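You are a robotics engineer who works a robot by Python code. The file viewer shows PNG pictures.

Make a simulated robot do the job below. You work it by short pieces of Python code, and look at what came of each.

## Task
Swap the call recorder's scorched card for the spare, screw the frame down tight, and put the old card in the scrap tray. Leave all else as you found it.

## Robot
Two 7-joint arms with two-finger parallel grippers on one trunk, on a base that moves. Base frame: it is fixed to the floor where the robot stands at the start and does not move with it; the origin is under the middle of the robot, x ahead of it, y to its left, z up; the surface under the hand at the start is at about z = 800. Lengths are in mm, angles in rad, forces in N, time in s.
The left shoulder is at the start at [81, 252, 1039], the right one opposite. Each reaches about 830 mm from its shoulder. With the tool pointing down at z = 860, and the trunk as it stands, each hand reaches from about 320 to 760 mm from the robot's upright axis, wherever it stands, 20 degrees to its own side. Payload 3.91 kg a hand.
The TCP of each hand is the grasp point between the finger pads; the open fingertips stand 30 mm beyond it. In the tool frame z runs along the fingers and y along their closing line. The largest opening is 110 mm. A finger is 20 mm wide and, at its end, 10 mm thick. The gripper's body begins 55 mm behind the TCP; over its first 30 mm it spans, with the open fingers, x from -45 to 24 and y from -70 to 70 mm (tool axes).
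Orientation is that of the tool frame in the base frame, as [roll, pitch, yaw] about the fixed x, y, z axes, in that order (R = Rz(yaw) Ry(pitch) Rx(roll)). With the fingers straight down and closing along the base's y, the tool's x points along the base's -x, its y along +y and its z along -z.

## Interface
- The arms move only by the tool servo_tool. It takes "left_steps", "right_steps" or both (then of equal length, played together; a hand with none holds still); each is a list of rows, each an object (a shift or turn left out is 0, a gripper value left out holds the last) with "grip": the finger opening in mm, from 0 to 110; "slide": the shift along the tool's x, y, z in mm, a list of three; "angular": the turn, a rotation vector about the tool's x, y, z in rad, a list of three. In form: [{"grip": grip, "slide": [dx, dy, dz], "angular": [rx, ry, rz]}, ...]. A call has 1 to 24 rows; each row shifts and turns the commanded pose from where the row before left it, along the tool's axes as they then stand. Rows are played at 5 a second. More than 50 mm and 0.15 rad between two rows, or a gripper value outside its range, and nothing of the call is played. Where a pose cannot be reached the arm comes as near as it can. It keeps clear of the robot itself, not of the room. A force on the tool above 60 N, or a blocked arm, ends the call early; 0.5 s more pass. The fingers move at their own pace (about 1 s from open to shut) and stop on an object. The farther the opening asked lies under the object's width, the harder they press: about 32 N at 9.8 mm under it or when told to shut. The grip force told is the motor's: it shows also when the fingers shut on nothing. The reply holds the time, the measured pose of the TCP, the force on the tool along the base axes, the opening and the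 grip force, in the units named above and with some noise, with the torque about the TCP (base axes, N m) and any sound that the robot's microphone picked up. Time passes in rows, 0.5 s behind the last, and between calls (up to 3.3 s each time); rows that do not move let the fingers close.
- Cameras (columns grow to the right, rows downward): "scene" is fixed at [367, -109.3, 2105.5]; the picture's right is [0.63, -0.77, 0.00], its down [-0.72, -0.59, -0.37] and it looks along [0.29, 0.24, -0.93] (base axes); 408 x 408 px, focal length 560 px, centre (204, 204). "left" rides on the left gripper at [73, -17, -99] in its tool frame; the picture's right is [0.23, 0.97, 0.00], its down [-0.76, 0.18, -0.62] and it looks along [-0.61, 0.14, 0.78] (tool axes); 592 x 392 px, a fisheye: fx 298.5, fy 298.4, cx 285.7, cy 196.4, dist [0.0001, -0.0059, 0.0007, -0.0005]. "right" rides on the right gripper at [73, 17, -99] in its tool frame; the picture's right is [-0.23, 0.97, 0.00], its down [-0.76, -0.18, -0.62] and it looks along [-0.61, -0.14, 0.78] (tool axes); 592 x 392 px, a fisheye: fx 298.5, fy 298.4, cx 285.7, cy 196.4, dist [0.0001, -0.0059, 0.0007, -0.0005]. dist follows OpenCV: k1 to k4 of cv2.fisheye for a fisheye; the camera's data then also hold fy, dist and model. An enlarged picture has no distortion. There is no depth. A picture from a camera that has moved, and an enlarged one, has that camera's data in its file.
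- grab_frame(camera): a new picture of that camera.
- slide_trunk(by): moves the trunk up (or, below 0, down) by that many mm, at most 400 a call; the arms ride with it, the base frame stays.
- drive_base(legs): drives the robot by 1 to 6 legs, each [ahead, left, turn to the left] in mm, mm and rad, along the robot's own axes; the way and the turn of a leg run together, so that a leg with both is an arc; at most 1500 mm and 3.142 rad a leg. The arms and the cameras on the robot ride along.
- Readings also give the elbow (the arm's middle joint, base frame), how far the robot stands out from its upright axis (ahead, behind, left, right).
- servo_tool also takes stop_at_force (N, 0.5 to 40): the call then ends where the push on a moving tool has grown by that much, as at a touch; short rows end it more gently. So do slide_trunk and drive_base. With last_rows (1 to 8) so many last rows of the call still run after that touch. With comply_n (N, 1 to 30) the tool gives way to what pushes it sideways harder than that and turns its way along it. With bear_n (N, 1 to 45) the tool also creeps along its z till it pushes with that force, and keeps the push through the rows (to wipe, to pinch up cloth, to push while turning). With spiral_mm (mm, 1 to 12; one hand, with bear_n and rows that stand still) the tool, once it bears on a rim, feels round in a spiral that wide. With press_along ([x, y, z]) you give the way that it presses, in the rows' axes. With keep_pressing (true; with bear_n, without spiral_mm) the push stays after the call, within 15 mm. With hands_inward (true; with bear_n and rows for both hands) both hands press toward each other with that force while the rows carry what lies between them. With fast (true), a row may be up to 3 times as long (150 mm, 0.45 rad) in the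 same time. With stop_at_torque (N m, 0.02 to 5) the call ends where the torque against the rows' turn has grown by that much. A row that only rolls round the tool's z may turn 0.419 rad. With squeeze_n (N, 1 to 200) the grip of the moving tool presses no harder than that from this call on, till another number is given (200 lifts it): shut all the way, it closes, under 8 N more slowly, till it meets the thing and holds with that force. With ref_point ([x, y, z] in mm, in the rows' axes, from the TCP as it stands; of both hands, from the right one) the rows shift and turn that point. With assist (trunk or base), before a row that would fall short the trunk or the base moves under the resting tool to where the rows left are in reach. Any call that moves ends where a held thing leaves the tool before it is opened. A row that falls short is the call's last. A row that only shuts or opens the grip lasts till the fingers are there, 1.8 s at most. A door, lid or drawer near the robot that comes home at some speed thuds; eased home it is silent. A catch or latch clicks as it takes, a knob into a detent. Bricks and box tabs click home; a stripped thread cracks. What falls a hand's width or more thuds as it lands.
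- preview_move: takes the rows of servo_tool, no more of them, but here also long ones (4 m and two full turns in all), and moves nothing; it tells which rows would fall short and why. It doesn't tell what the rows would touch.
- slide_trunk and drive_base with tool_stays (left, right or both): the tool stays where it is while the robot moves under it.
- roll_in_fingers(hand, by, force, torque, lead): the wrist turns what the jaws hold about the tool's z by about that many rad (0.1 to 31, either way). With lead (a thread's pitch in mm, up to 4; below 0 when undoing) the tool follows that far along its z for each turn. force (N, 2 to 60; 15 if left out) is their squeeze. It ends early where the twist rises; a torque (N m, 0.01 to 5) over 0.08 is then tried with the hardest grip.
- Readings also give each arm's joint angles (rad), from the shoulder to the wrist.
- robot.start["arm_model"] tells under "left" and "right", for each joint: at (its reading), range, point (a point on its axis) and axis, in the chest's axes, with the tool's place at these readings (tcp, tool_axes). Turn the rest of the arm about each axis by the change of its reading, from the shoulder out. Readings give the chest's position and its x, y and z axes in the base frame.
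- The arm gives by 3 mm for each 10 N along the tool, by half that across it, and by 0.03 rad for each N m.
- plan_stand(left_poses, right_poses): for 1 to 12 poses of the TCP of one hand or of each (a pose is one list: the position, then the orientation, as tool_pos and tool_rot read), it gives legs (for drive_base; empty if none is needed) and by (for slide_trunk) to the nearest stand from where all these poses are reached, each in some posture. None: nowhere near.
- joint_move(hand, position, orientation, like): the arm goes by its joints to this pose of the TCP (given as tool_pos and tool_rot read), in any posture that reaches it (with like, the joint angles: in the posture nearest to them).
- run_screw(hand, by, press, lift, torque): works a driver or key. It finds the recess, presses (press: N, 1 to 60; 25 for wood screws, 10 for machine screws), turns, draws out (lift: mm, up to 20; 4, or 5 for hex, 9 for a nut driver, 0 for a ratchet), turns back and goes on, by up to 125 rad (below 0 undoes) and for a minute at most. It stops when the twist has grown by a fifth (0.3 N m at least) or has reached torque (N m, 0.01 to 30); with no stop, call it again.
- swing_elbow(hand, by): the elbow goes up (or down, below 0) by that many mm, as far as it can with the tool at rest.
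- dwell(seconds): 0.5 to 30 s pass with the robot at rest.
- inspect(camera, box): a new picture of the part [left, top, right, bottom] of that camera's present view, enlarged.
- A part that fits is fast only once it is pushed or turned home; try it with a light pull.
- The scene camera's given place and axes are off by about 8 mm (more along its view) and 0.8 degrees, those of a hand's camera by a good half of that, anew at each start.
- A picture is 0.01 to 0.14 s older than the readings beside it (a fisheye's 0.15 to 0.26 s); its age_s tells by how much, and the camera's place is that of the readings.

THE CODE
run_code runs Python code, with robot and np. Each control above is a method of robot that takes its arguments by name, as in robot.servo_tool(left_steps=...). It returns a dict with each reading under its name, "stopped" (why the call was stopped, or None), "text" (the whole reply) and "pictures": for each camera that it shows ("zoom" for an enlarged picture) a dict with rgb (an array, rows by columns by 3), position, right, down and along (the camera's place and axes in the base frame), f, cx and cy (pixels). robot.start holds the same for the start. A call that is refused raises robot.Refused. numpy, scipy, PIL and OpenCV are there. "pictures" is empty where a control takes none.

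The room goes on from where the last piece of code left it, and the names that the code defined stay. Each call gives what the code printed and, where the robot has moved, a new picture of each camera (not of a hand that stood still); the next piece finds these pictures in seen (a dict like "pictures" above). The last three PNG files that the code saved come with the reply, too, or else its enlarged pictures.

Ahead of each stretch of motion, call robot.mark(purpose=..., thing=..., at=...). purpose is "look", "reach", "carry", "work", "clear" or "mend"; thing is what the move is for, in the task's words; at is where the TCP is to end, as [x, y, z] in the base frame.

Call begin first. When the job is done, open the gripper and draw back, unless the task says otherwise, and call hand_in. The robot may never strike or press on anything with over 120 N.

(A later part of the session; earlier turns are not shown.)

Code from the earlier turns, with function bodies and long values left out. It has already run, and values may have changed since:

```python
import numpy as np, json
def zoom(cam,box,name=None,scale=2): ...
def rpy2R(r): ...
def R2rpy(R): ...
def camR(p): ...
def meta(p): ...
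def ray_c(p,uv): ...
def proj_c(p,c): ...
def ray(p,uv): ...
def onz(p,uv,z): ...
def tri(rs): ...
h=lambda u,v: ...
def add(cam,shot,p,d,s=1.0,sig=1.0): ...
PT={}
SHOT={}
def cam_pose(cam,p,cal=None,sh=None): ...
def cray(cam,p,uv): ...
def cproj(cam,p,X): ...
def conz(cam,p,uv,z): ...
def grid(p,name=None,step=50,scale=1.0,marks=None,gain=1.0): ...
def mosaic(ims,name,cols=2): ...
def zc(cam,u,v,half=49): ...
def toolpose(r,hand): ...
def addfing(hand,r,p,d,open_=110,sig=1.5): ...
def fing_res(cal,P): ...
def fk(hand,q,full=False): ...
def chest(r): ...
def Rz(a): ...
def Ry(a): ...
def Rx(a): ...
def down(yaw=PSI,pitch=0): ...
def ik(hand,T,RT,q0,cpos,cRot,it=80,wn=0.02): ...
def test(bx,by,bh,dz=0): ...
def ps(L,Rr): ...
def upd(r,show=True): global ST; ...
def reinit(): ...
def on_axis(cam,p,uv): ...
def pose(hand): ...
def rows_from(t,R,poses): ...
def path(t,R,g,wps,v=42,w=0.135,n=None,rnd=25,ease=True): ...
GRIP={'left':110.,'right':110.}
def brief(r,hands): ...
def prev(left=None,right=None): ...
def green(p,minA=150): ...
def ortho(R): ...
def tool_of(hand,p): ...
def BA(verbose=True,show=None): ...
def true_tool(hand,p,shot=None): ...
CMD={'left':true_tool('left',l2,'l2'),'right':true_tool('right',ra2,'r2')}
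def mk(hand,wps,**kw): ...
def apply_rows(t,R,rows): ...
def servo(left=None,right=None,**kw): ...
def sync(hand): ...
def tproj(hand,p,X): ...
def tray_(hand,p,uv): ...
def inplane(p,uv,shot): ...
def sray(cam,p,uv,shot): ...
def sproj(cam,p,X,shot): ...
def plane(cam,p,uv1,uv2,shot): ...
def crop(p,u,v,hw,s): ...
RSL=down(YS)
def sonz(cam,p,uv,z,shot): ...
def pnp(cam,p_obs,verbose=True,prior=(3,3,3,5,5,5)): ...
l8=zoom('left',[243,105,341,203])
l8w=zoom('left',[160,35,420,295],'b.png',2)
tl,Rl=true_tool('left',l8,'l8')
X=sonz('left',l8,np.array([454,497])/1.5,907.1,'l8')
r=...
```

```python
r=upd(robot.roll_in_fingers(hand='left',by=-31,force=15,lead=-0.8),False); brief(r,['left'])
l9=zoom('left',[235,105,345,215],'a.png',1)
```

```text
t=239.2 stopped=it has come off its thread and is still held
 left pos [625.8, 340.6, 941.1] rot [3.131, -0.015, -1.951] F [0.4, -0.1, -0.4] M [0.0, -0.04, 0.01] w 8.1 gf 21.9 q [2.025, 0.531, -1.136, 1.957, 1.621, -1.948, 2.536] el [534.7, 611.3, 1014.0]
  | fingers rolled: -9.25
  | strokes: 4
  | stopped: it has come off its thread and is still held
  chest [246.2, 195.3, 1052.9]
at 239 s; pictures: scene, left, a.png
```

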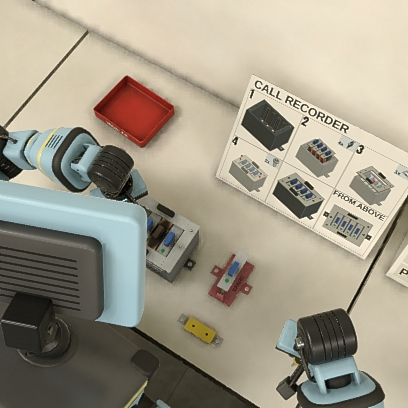

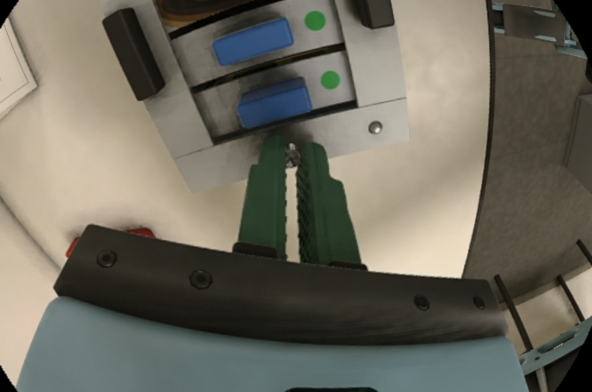

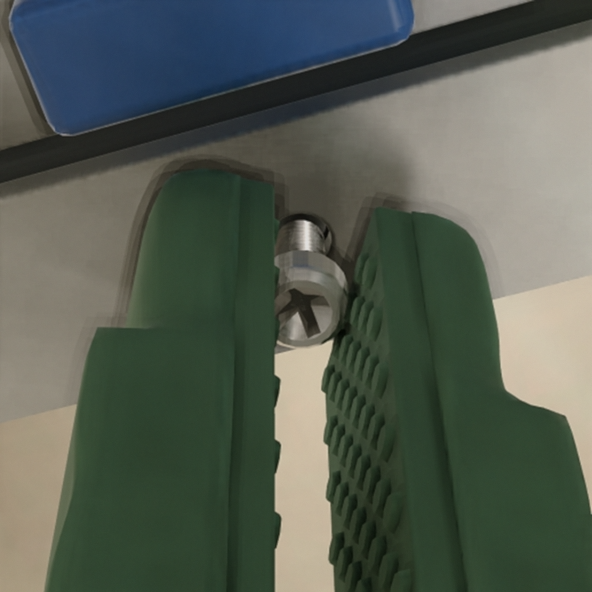

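```python
l9=zoom('left',[243,105,341,203]); grid(l9,'a.png',scale=2,marks={'ax%d'%z:tproj('left',l9,[0,0,z]) for z in (26,30,34,38)})
l9w=zoom('left',[165,0,420,200]); 
def pred(cam,p,names,shot=None):
    o,R=cam_pose(cam,p,sh=SHOT[shot] if shot else None); return {n:proj_c(p,R.T@(PT[n]-o)) for n in names}
grid(l9w,'b.png',scale=2)
```

```text
at 239 s; pictures: a.png, b.png
```

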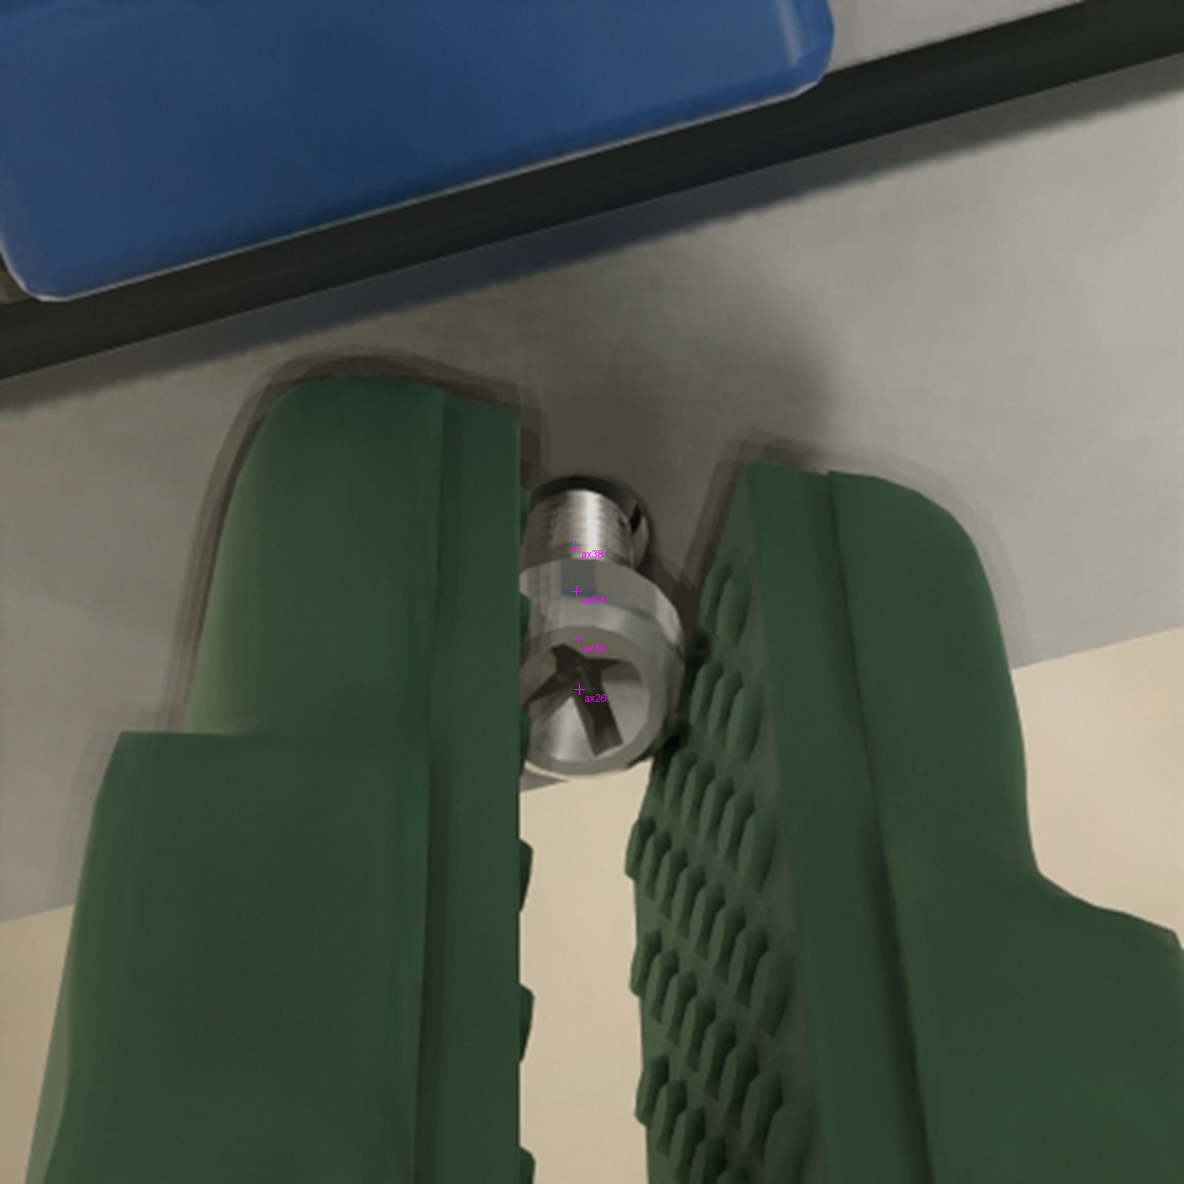

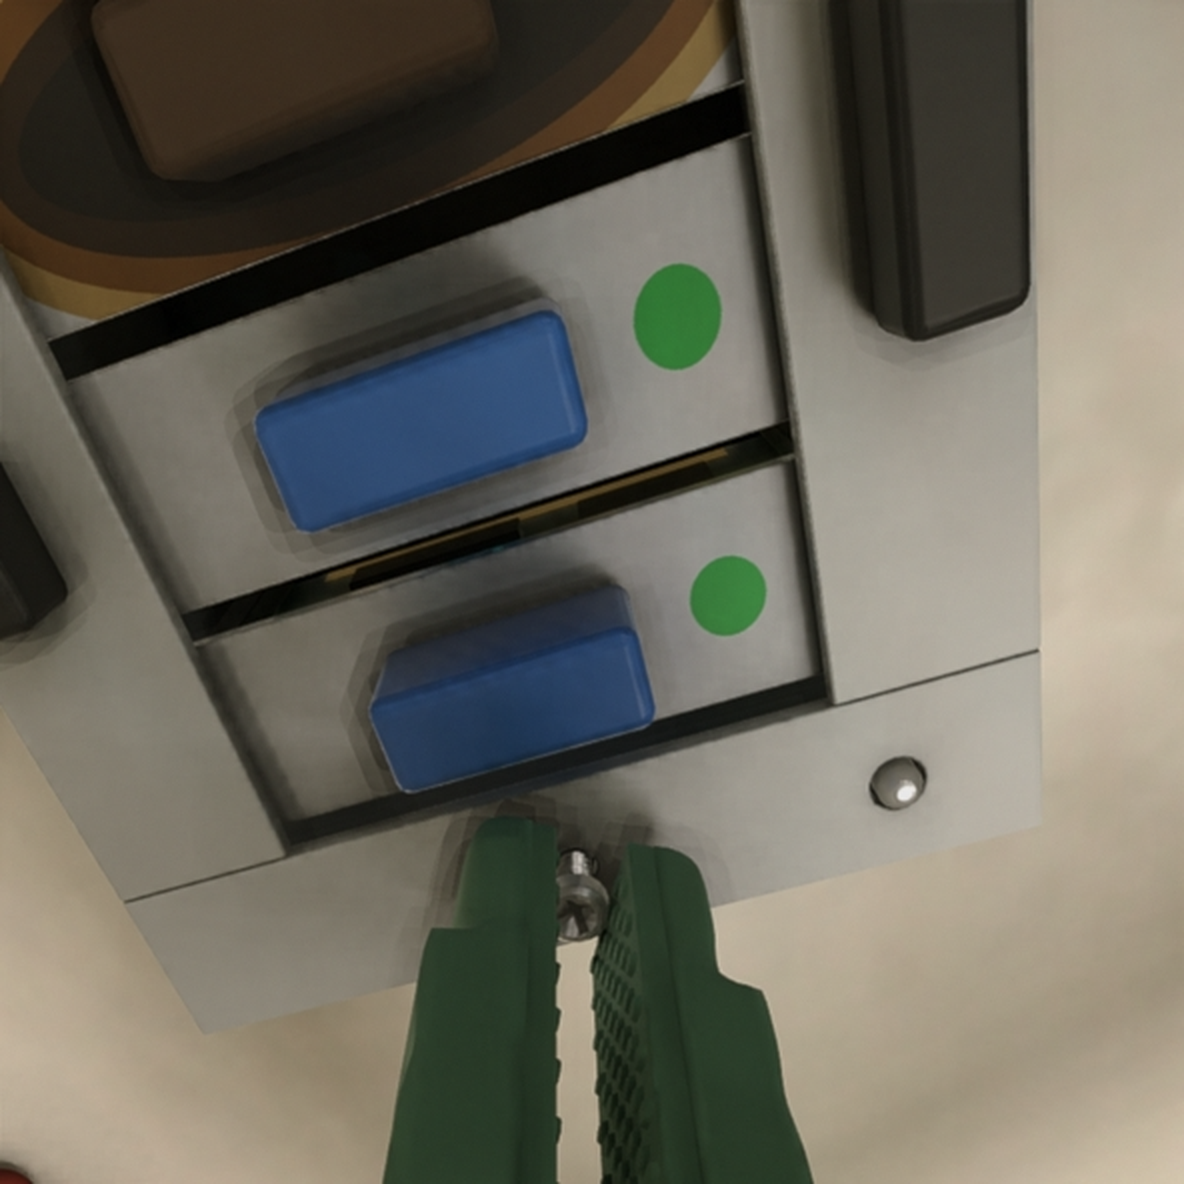

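```python
add('left','l9',l9w,dict(dot2=(677,316),dot1=(728,595),wNL=(834,704),wFL=(286,856),seamNL=(1040,650),seamFL=(124,902),NL=(1042,825),FL=(206,1034),holeNL=(898,783),k1=(514,707),k2=(421,423)),2,1.0)
add('left','l8',l8w,dict(tabL=(617,218),NL=(87,396),FL=(1088,605),holeNL=(246,517),seamNL=(95,578),seamFL=(1003,750),wNL=(293,617)),2)
BA(show=['sL','sR','yL','yR','NL','k3']); print(SHOT['l9'])
tl,Rl=true_tool('left',l9,'l9'); print(tl,R2rpy(Rl).round(4).tolist())
X=np.array([*PT['sL'][:2],902.6]); print('hole in tool',Rl.T@(X-tl), 'vertical in tool',(Rl.T@[0,0,-1]).round(4).tolist())
CMD['left']=((tl+pose('left')[0])/2,ortho(Rl+pose('left')[1])); GRIP['left']=0
STILL=[dict(slide=[0,0,0])]*2
def nog(rows): return [{k:v for k,v in r_.items() if k!='grip'} for r_ in rows]
RY=down(-0.3); t0,R0=CMD['left']
tgt=PT['yL']+[0,0,38.3+7]
wps=[(t0+[0,0,10],None,None),(t0+[-3,-5,40],down(1.12),None),(np.array([560,130,965.]),down(0.0),None),(tgt+[0,0,25],RY,None),(tgt,RY,None)]
rows=nog(mk('left',wps,rnd=15))
t,R=CMD['left']
for row in rows: t,R=apply_rows(t,R,[row]); print((t+R@[0,0,38.5]).round(),end=' ')
prev(rows)
```

```text
cost 115.6 n 239
scene [ 2.15 -5.24 10.22 15.5  -5.25 10.77] +- [2.47 2.53 1.57 2.   1.95 1.28]
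left [-2.01 -1.81  1.09  1.45 -5.27  4.78] +- [0.24 0.25 0.32 1.45 1.41 1.24]
right [2.69 0.74 4.98 0.31 1.45 3.14] +- [0.28 0.28 0.36 1.47 1.37 1.14]
sL [625.71 339.43 906.49] [0.31 0.3  0.47]
sR [643.57 192.9  906.48] [0.35 0.36 0.5 ]
yL [537.57  71.42 806.36] [0.48 0.46 0.71]
yR [542.    35.72 806.37] [0.51 0.5  0.71]
NL [561.31 343.73 902.35] [0.29 0.29 0.45]
k3 [636.37 251.19 917.14] [0.42 0.4  0.49]
outl right r0 spNR [-0.1   3.53]
[ 0.29 -0.56 -0.88  0.91  0.11  0.52]
[626.6  340.12 940.67] [3.1308, -0.0149, -1.9517]
hole in tool [ 0.41  0.16 38.08] vertical in tool [-0.0149, -0.0108, 0.9998]
[624. 338. 926.] [619. 322. 941.] [612. 298. 939.] [604. 274. 938.] [597. 251. 936.] [590. 227. 934.] [583. 204. 932.] [575. 180. 930.] [568. 156. 929.] [561. 133. 925.] [553. 111. 898.] [544.  89. 865.] [538.  72. 831.] [538.  71. 813.] every row is in reach
at 239 s; pictures: scene
```

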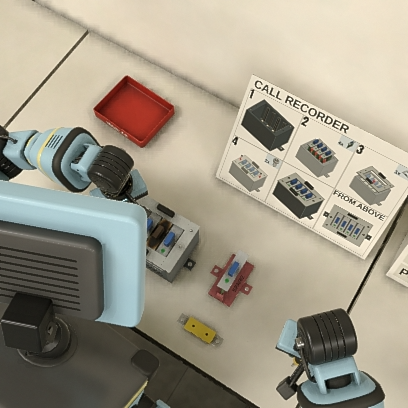

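```python
def mk2(hand,first,wps,**kw):
    "first: list of absolute poses played one per row, then a smooth path"
    t,R=CMD[hand]; f=[(np.array(p,float),R if Q is None else Q,g) for p,Q,g in first]
    g=GRIP[hand]
    for x in f: g=x[2] if x[2] is not None else g
    return rows_from(t,R,f+path(f[-1][0],f[-1][1],g,wps,**kw))
rows=nog(mk2('left',[(t0+[0,0,7],None,None)],wps[1:],rnd=15))+STILL
robot.mark(purpose='carry',thing='left frame screw to the yellow block',at=[float(x) for x in PT['yL']+[0,0,32]])
r=servo(left=rows)
l10=zoom('left',[243,105,341,203]); grid(l10,'a.png',scale=2,marks={'ax%d'%z:tproj('left',l10,[0,0,z]) for z in (26,38.5,45)})
l10w=zoom('left',[160,60,380,240],'b.png',2)
r10=zoom('right',[395,0,490,80],'c.png',2)
```

```text
t=242.7 stopped=None
 left pos [537.7, 70.1, 852.1] rot [-3.141, -0.004, 2.839] F [-0.4, 1.2, -0.3] M [0.01, -0.01, -0.01] w 8.1 gf 21.7 q [2.164, -0.19, -1.574, 1.655, 1.583, -1.564, 1.477] el [574.0, 376.7, 1042.7]
  | left_mean force: [-0.25, 0.21, -0.34]
  | right_mean force: [0.33, -0.39, -0.76]
  | left joints allow a turn about the tool's z of: [4.363, -1.396]
  chest [246.5, 194.4, 1052.0]
  left meas-cmd [ 0.13 -1.32  0.44] [ 0.6  4.  -2.6]
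at 243 s; pictures: scene, left, a.png, b.png, c.png
```

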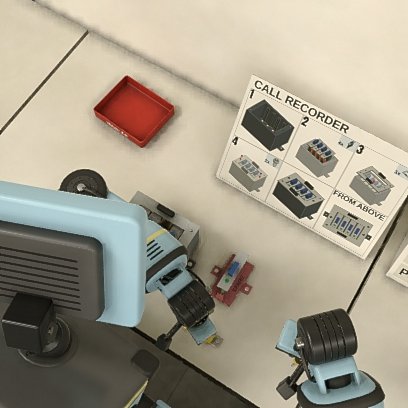

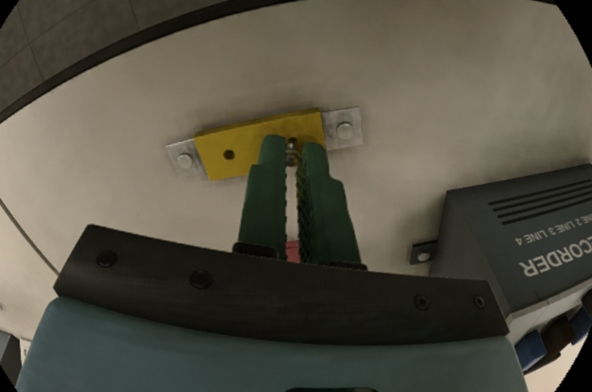

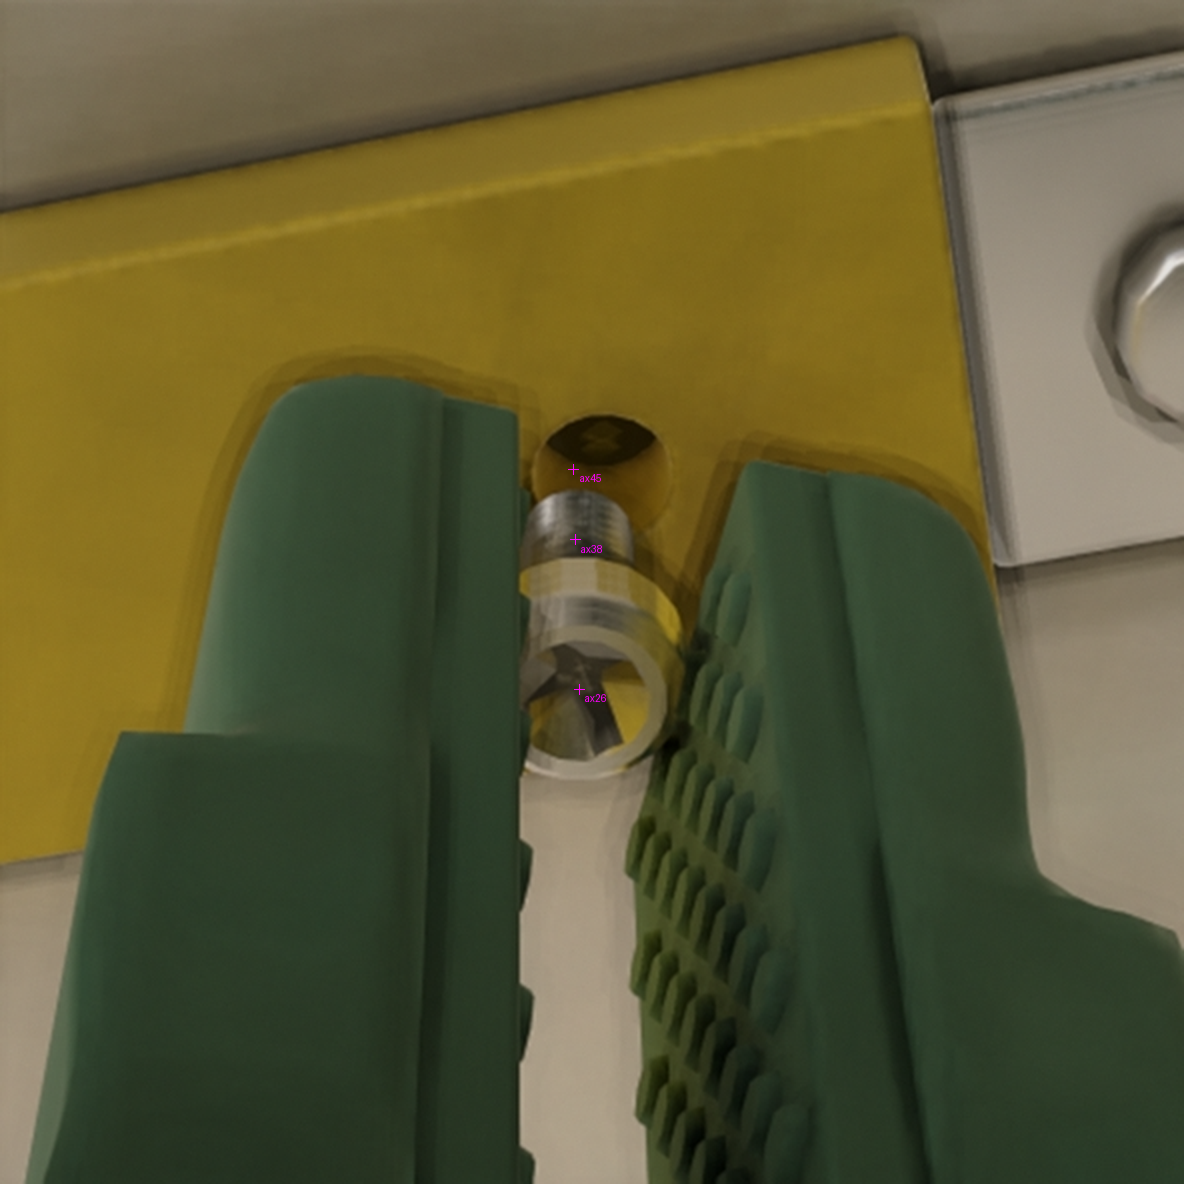

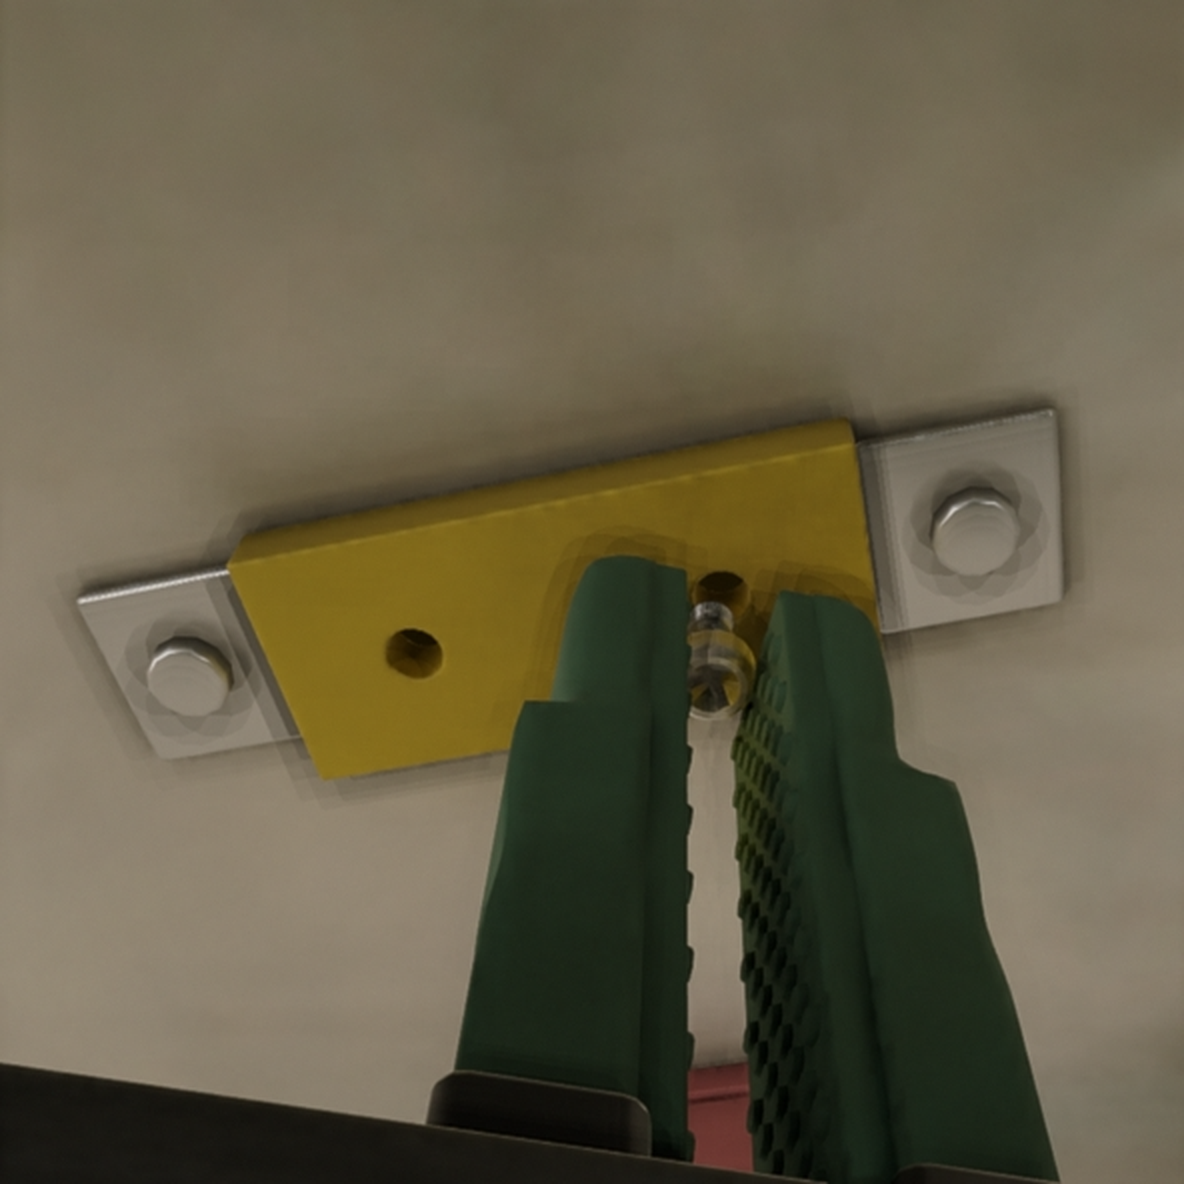

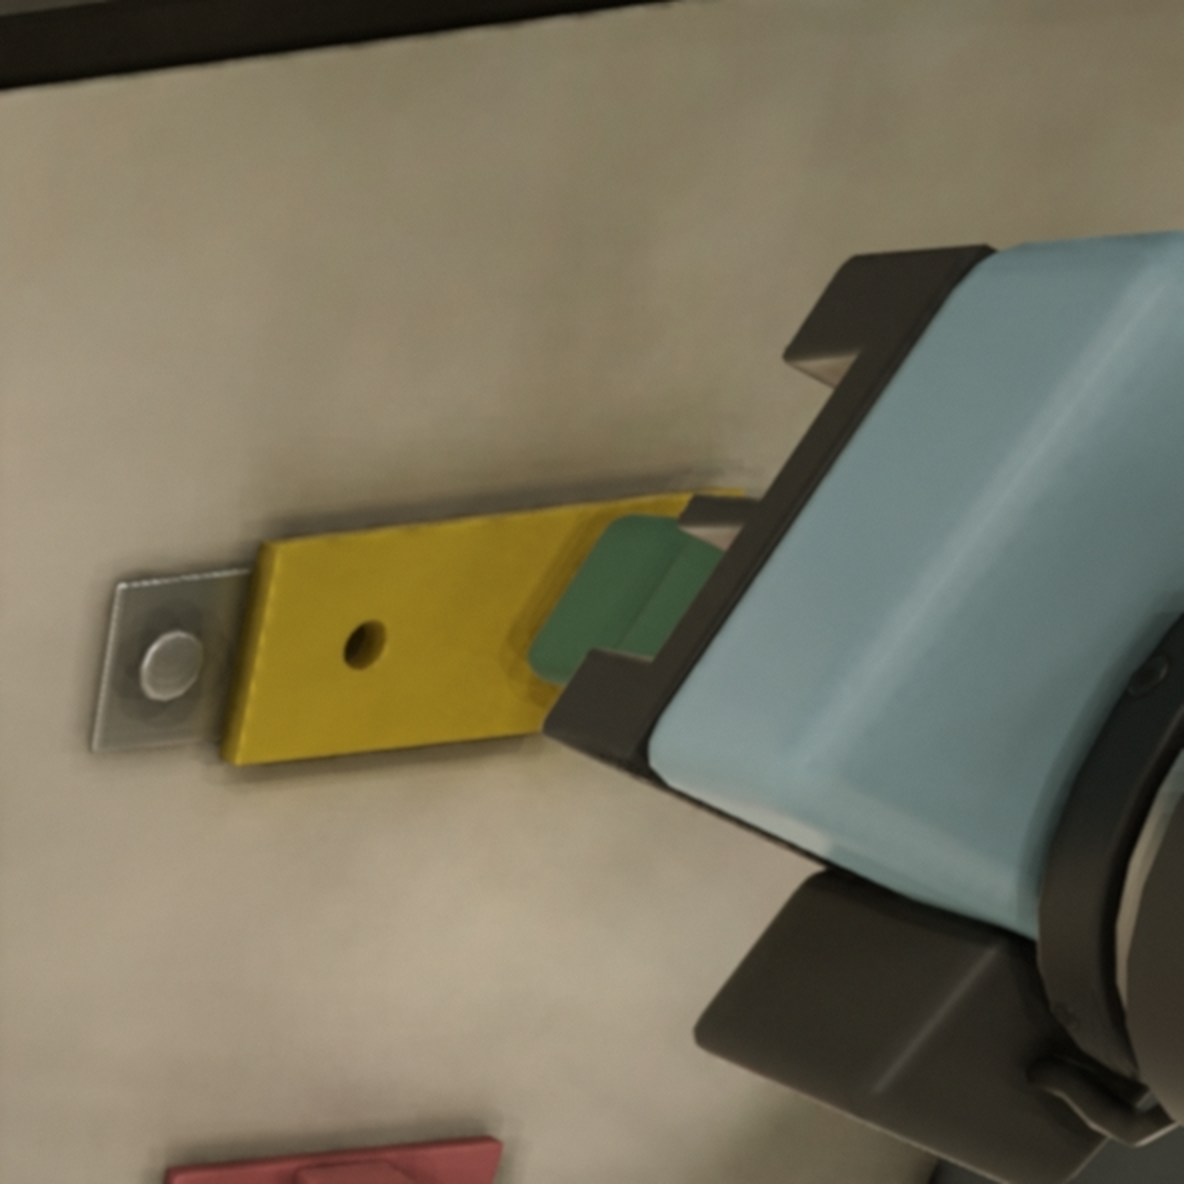

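```python
add('left','l10',l10w,dict(yR=(414,653),ybR=(188,682),ybL=(975,536),yNR=(229,565),yFR=(323,779)),2,1.0)
add('left','l10',l10,dict(yL=(602,478)),2,1.5)
add('right','r8',r10,dict(yR=(365,644),ybR=(173,666),yNR=(273,545),yFR=(238,766)),2,1.2)
BA(show=['yL','yR']); print(SHOT['l10'])
tl,Rl=true_tool('left',l10,'l10'); print(tl,R2rpy(Rl).round(4).tolist())
HY=Rl.T@(PT['yL']-tl); print('hole in tool',HY)
# the screw's tip: near rim point at (581,490), radius 2.4
o,d=tray_('left',l10,h(581,490))
for z in (37,38,39): print(z,o+d*(z-o[2])/d[2])
o,d=tray_('left',l10,h(583,700))
for z in (25,26,27): print(z,o+d*(z-o[2])/d[2])
```

```text
cost 122.7 n 249
scene [ 1.85 -4.92 10.06 16.01 -4.98  9.57] +- [2.44 2.5  1.43 1.97 1.91 1.21]
left [-2.1  -1.86  1.06  1.23 -4.64  4.4 ] +- [0.24 0.25 0.32 1.43 1.37 1.21]
right [ 2.61  0.71  4.93 -0.16  2.04  2.91] +- [0.27 0.28 0.35 1.45 1.31 1.14]
yL [538.03  71.31 806.07] [0.43 0.38 0.62]
yR [542.51  35.57 806.09] [0.45 0.42 0.62]
outl right r0 spNR [-0.05  3.54]
[ 0.33 -1.11 -0.21  0.77  0.24  0.28]
[537.65  70.1  851.26] [-3.1386, -0.005, 2.84]
hole in tool [-0.23  1.4  45.18]
37 [ 3.26 -0.55 37.  ]
38 [ 2.74 -0.41 38.  ]
39 [ 2.21 -0.27 39.  ]
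25 [ 0.16  0.11 25.  ]
26 [-0.44  0.27 26.  ]
27 [-1.04  0.43 27.  ]
at 243 s; pictures: none, as the robot has not moved
```

```python
CMD['left']=(tl,CMD['left'][1])
rows=[dict(slide=[-0.4,1.3,2.5]),dict(slide=[0,0,2.5])]+[dict(slide=[0,0,1.5])]*4+[dict(slide=[0,0,1.0])]*3
r=servo(left=rows+STILL,stop_at_force=3)
l11=zoom('left',[243,105,341,203]); grid(l11,'a.png',scale=1.3)
```

```text
t=245.0 stopped=None
 left pos [538.4, 73.3, 838.8] rot [-3.14, -0.005, 2.841] F [-0.1, 0.8, 1.7] M [-0.03, 0.0, 0.04] w 8.1 gf 22.1 q [2.145, -0.183, -1.593, 1.66, 1.562, -1.55, 1.477] el [575.0, 378.0, 1035.1]
  | left_mean force: [0.13, 0.27, 1.53]
  | right_mean force: [-0.21, -0.27, -0.83]
  | left joints allow a turn about the tool's z of: [4.363, -1.396]
  chest [246.5, 194.5, 1052.0]
  left meas-cmd [-0.02  2.07  1.54] [-0.   5.2 -0.6]
at 245 s; pictures: scene, left, a.png
```

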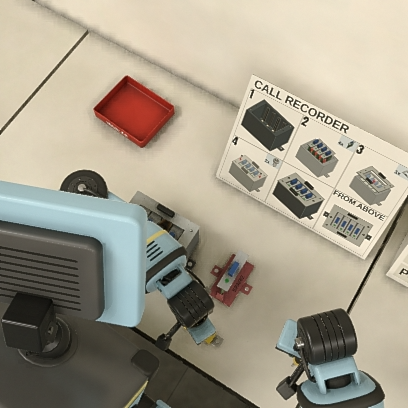

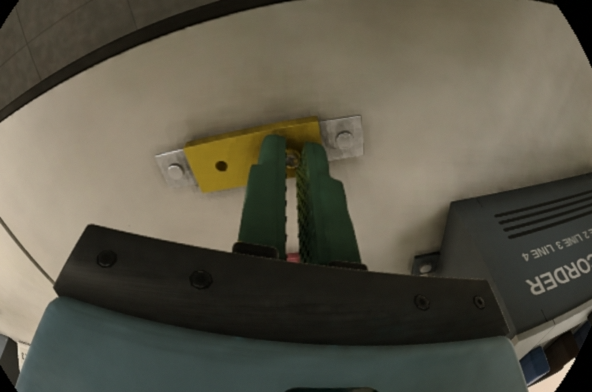

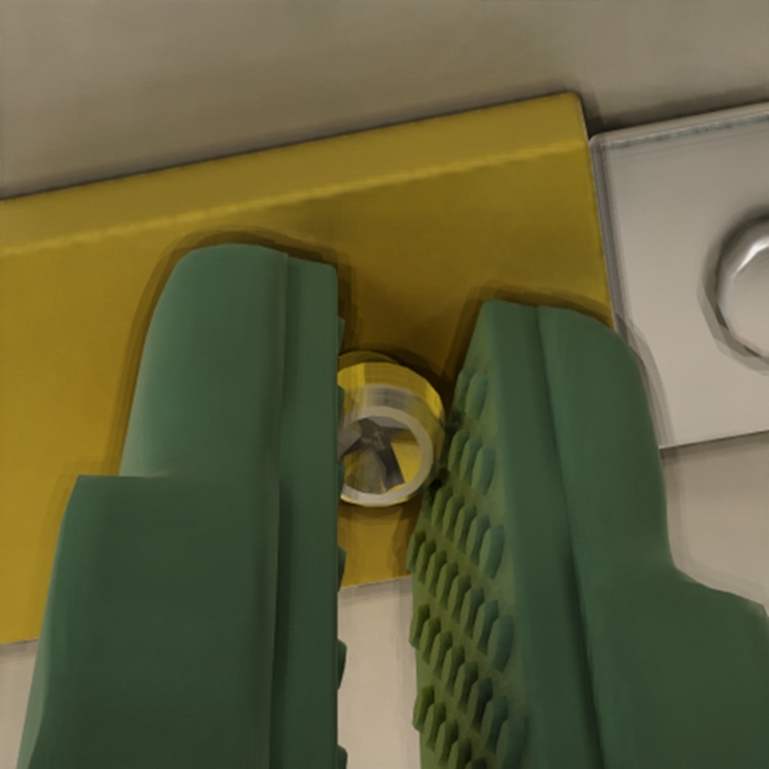

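```python
robot.mark(purpose='clear',thing='left frame screw',at=[538.,71.,860.])
r=servo(left=[dict(grip=18)])
l11=zoom('left',[243,105,341,203]); l11w=zoom('left',[150,60,380,240])
YL_CMD=(CMD['left'][0].copy(),CMD['left'][1].copy())
t0,R0=CMD['left']
tgt=np.array([PT['sR'][0],PT['sR'][1],948.])
robot.mark(purpose='reach',thing='right frame screw',at=[float(tgt[0]),float(tgt[1]),934.])
rows=mk2('left',[(t0+[0,0,12],None,None)],[(np.array([565,105,935.]),down(-0.7),22),(np.array([625,172,968.]),down(-1.3),22),(tgt,RSL,20)],rnd=18)+STILL
t,R=CMD['left']
for row in rows: t,R=apply_rows(t,R,[row]); print((t+R@[0,0,31]).round(),end=' ')
r=servo(left=rows)
grid(l11,'a.png')
l12=zoom('left',[243,105,341,203]); grid(l12,'b.png',scale=1.5)
l12w=zoom('left',[160,0,420,230],'c.png',2)
```

```text
t=245.6 stopped=None
 left pos [538.8, 72.0, 837.9] rot [-3.14, -0.005, 2.841] F [-0.6, -0.2, 0.4] M [0.03, 0.0, -0.02] w 18.0 gf 0.1 q [2.143, -0.182, -1.595, 1.66, 1.56, -1.548, 1.475] el [573.2, 380.3, 1032.7]
  | left_mean force: [-0.17, 0.02, 0.44]
  | right_mean force: [-0.02, -0.03, -1.09]
  | left joints allow a turn about the tool's z of: [4.363, -1.396]
  chest [246.6, 194.5, 1052.0]
  left meas-cmd [0.38 0.77 0.64] [-0.   5.2 -0.6]
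[538.  71. 818.] [543.  78. 835.] [552.  88. 862.] [560.  99. 889.] [571. 111. 907.] [583. 125. 914.] [596. 140. 921.] [609. 154. 928.] [621. 168. 934.] [637. 185. 925.] [644. 193. 917.] [644. 193. 917.] [644. 193. 917.] t=248.5 stopped=None
 left pos [642.1, 193.4, 949.6] rot [-3.14, 0.0, 1.701] F [0.1, -1.0, -1.1] M [0.01, 0.01, -0.05] w 20.0 gf 0.1 q [2.258, 0.145, -1.395, 1.632, 1.688, -1.754, 0.0] el [577.3, 488.9, 1076.1]
  | left_mean force: [0.37, 0.04, -0.41]
  | right_mean force: [0.26, -0.35, -0.71]
  | left joints allow a turn about the tool's z of: [2.967, -2.967]
  chest [244.1, 194.7, 1052.0]
  left meas-cmd [-1.71  0.47  1.6 ] [-0.2  1.6  6.7]
at 249 s; pictures: scene, left, a.png, b.png, c.png
```

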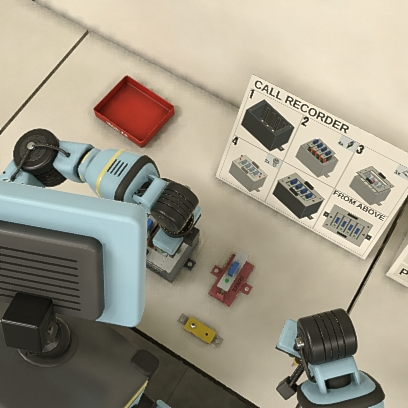

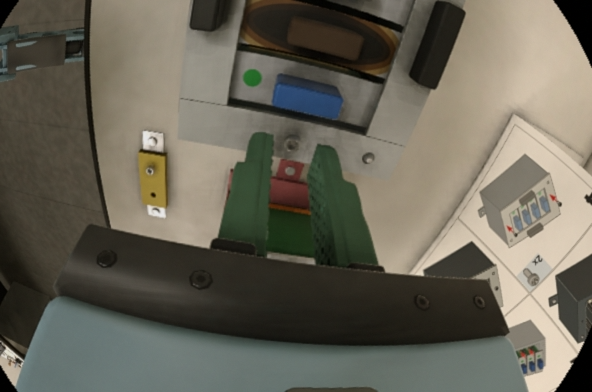

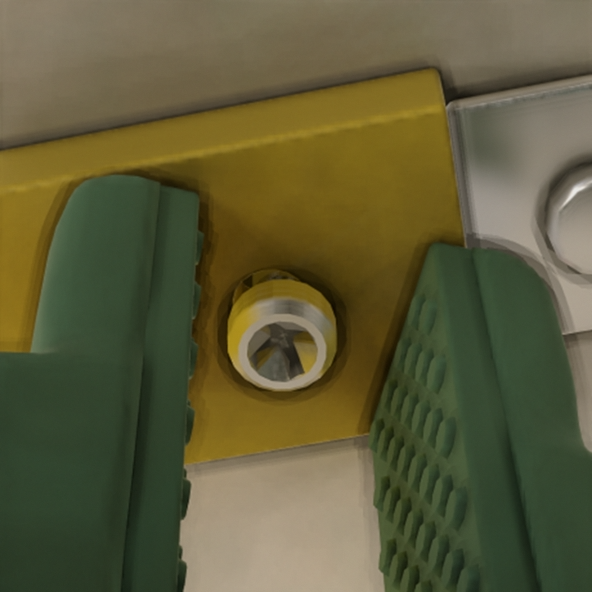

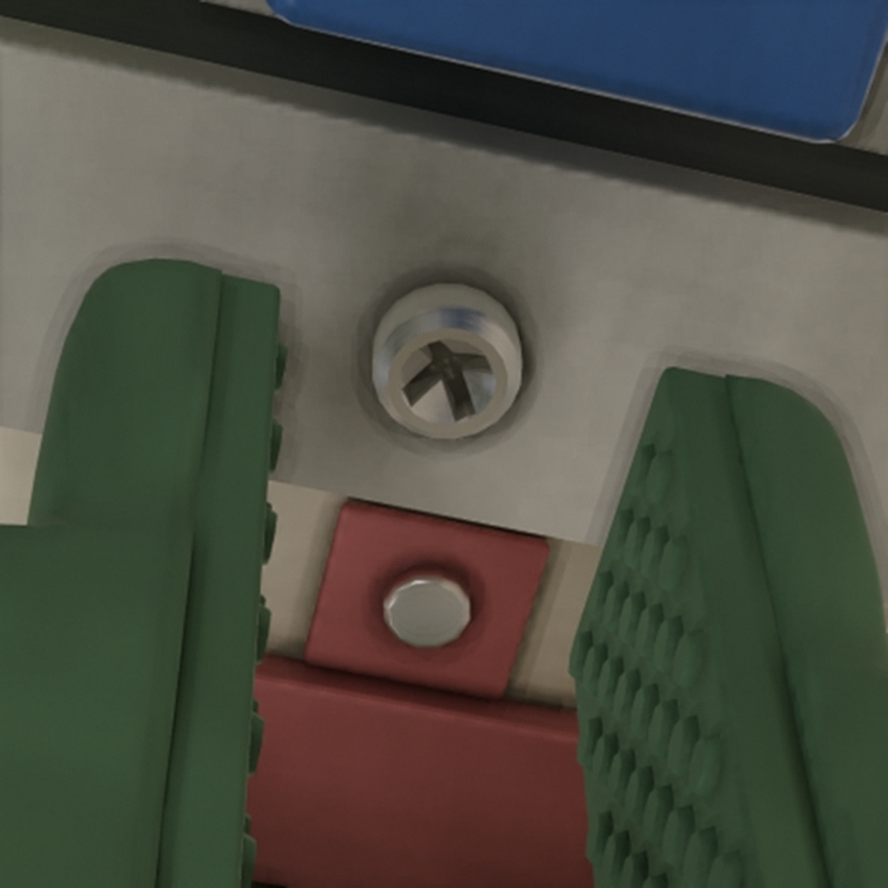

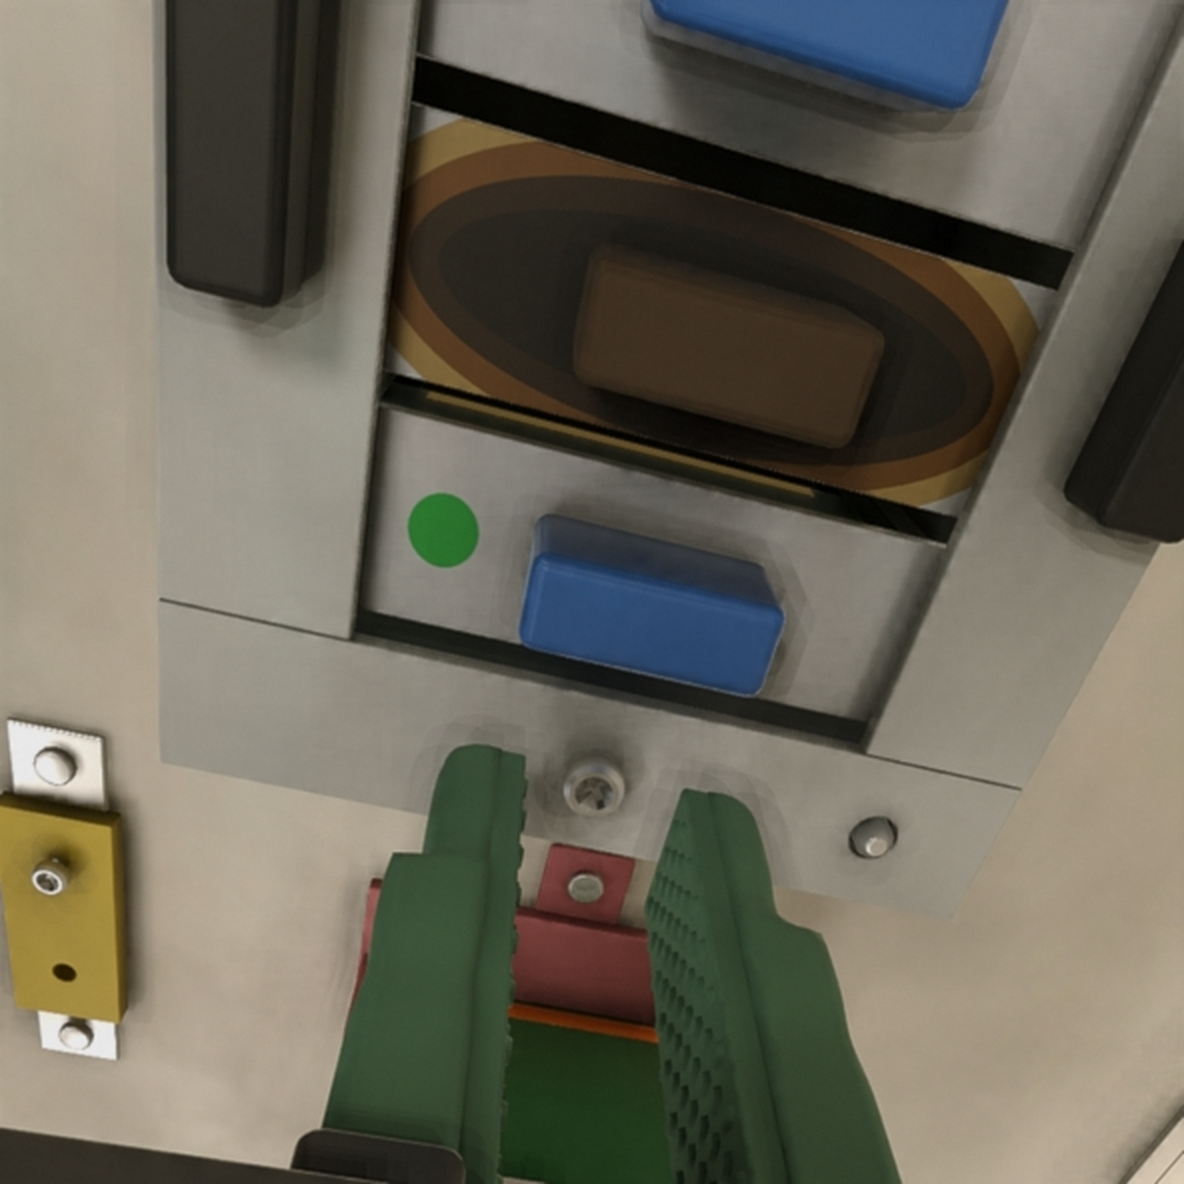

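```python
add('left','l12',l12w,dict(dot4=(443,530),wNR=(350,638),wFR=(865,753),seamNR=(160,599),seamFR=(1021,789),NR=(162,763),FR=(953,918),holeFR=(873,836),k4=(652,624),k3=(726,353),yR=(64,972),ybL=(52,767),ybR=(73,1037)),2,1.0)
add('left','l12',l12,dict(spbL=(427,613)),1.5,1.5)
BA(show=['sL','sR','yL','yR','k3','hN','ksp']); print(SHOT['l12'])
tl,Rl=true_tool('left',l12,'l12'); print(tl,R2rpy(Rl).round(4).tolist())
X=sonz('left',l12,np.array([448,381])/1.5,PT['sR'][2]+0.5,'l12'); print(X,Rl.T@(X-tl))
```

```text
cost 129.9 n 263
scene [ 2.6  -5.57 10.19 15.55 -5.53  9.5 ] +- [2.36 2.46 1.41 1.92 1.85 1.18]
left [-2.17 -1.84  1.07  1.36 -4.31  4.52] +- [0.22 0.23 0.31 1.28 1.27 1.16]
right [2.6  0.75 5.   0.09 2.21 2.78] +- [0.27 0.27 0.35 1.39 1.28 1.12]
sL [625.9  339.48 906.47] [0.29 0.28 0.44]
sR [643.93 192.98 906.46] [0.33 0.32 0.48]
yL [538.13  71.33 805.98] [0.41 0.37 0.6 ]
yR [542.61  35.58 805.99] [0.43 0.4  0.59]
k3 [636.38 251.41 917.12] [0.34 0.31 0.47]
hN [582.56 260.26 914.16] [0.46 0.36 1.34]
ksp [679.19  69.12 904.56] [0.55 0.52 0.77]
outl right r0 spNR [-0.05  3.57]
[-1.    0.23 -0.16 -0.12 -0.5   0.49]
[642.95 192.66 948.92] [-3.1398, -0.0017, 1.6972]
[643.93 192.79 906.96] [-0.06  1.06 41.96]
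at 249 s; pictures: none, as the robot has not moved
```

```python
CMD['left']=(tl,ortho(Rl+pose('left')[1]))
r=servo(left=mk('left',[(np.array([643.9,192.9,934.3]),RSL,18)],n=3)+STILL)
l13=zoom('left',[243,105,341,203]); o,d=tray_('left',l13,(296,340))
grid(l13,'b.png',marks={'ax%d'%z:tproj('left',l13,[0,0,z]) for z in (27.3,)})
robot.mark(purpose='work',thing='right frame screw',at=[643.9,192.9,941.])
if r['left_wrist_force'][2]<2.5:
    r=upd(robot.roll_in_fingers(hand='left',by=-31,force=15,lead=-0.8),False); brief(r,['left'])
    l14=zoom('left',[243,105,341,203],'a.png',1)
```

```text
t=249.6 stopped=None
 left pos [644.7, 194.2, 935.6] rot [-3.141, 0.001, 1.693] F [-0.2, -0.2, 0.1] M [-0.03, 0.0, 0.01] w 18.4 gf 0.0 q [2.234, 0.15, -1.41, 1.641, 1.663, -1.737, -0.01] el [575.6, 489.6, 1072.6]
  | left_mean force: [0.24, 0.26, -0.2]
  | right_mean force: [0.16, -0.39, -0.94]
  | left joints allow a turn about the tool's z of: [2.967, -2.967]
  chest [244.0, 194.7, 1052.0]
  left meas-cmd [0.8 1.3 1.3] [-1.1  0.5 -1.3]
t=316.6 stopped=None
 left pos [644.5, 192.3, 937.0] rot [3.138, 0.003, -1.952] F [1.1, -0.1, 0.7] M [-0.03, 0.06, -0.01] w 14.5 gf 0.1 q [1.986, 0.072, -1.129, 1.639, 1.422, -2.009, 2.621] el [575.1, 465.6, 1002.6]
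  | left_mean force: [0.38, -0.07, -0.17]
  | right_mean force: [0.02, -0.05, -1.01]
  | fingers rolled: -18.326
  | strokes: 7
  chest [244.9, 193.6, 1056.3]
at 317 s; pictures: scene, left, b.png, a.png
```

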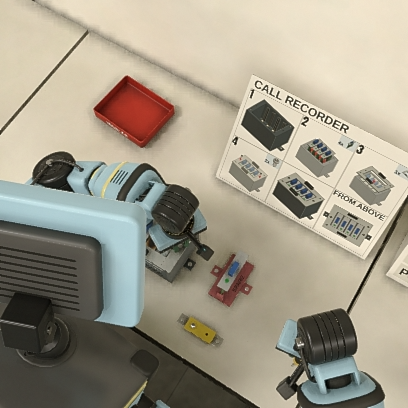

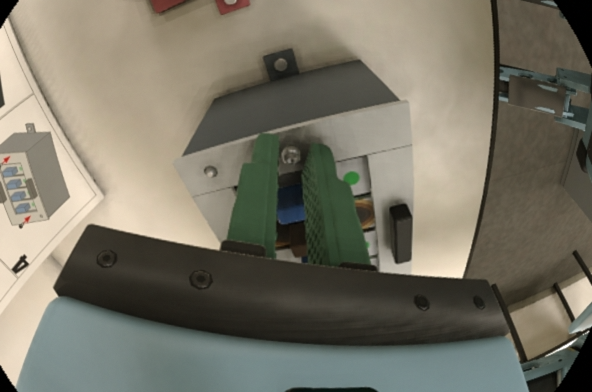

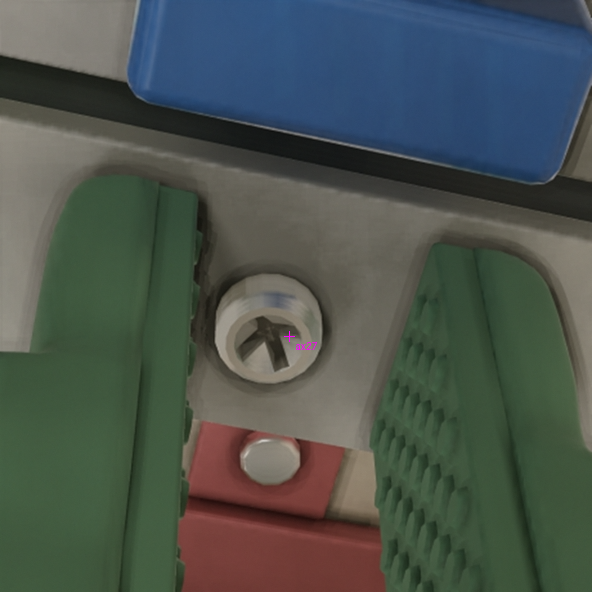

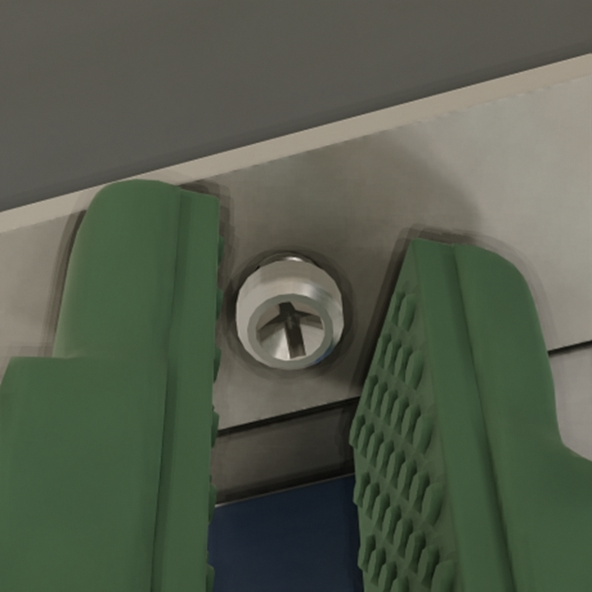

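```python
r=upd(robot.roll_in_fingers(hand='left',by=-31,force=15,lead=-0.8),False); brief(r,['left'])
l14=zoom('left',[243,105,341,203]); grid(l14,'a.png',scale=2,marks={'ax%d'%z:tproj('left',l14,[0,0,z]) for z in (26,38)})
l14w=zoom('left',[160,30,420,260],'b.png',2)
```

```text
t=353.7 stopped=it has come off its thread and is still held
 left pos [644.1, 192.9, 945.0] rot [3.133, -0.008, -1.939] F [0.1, 0.8, 0.3] M [0.01, 0.01, -0.02] w 7.5 gf 23.9 q [2.053, 0.094, -1.185, 1.63, 1.499, -1.948, 2.642] el [577.4, 474.4, 1024.4]
  | fingers rolled: -9.425
  | strokes: 4
  | stopped: it has come off its thread and is still held
  chest [245.5, 195.1, 1056.1]
at 354 s; pictures: scene, left, a.png, b.png
```

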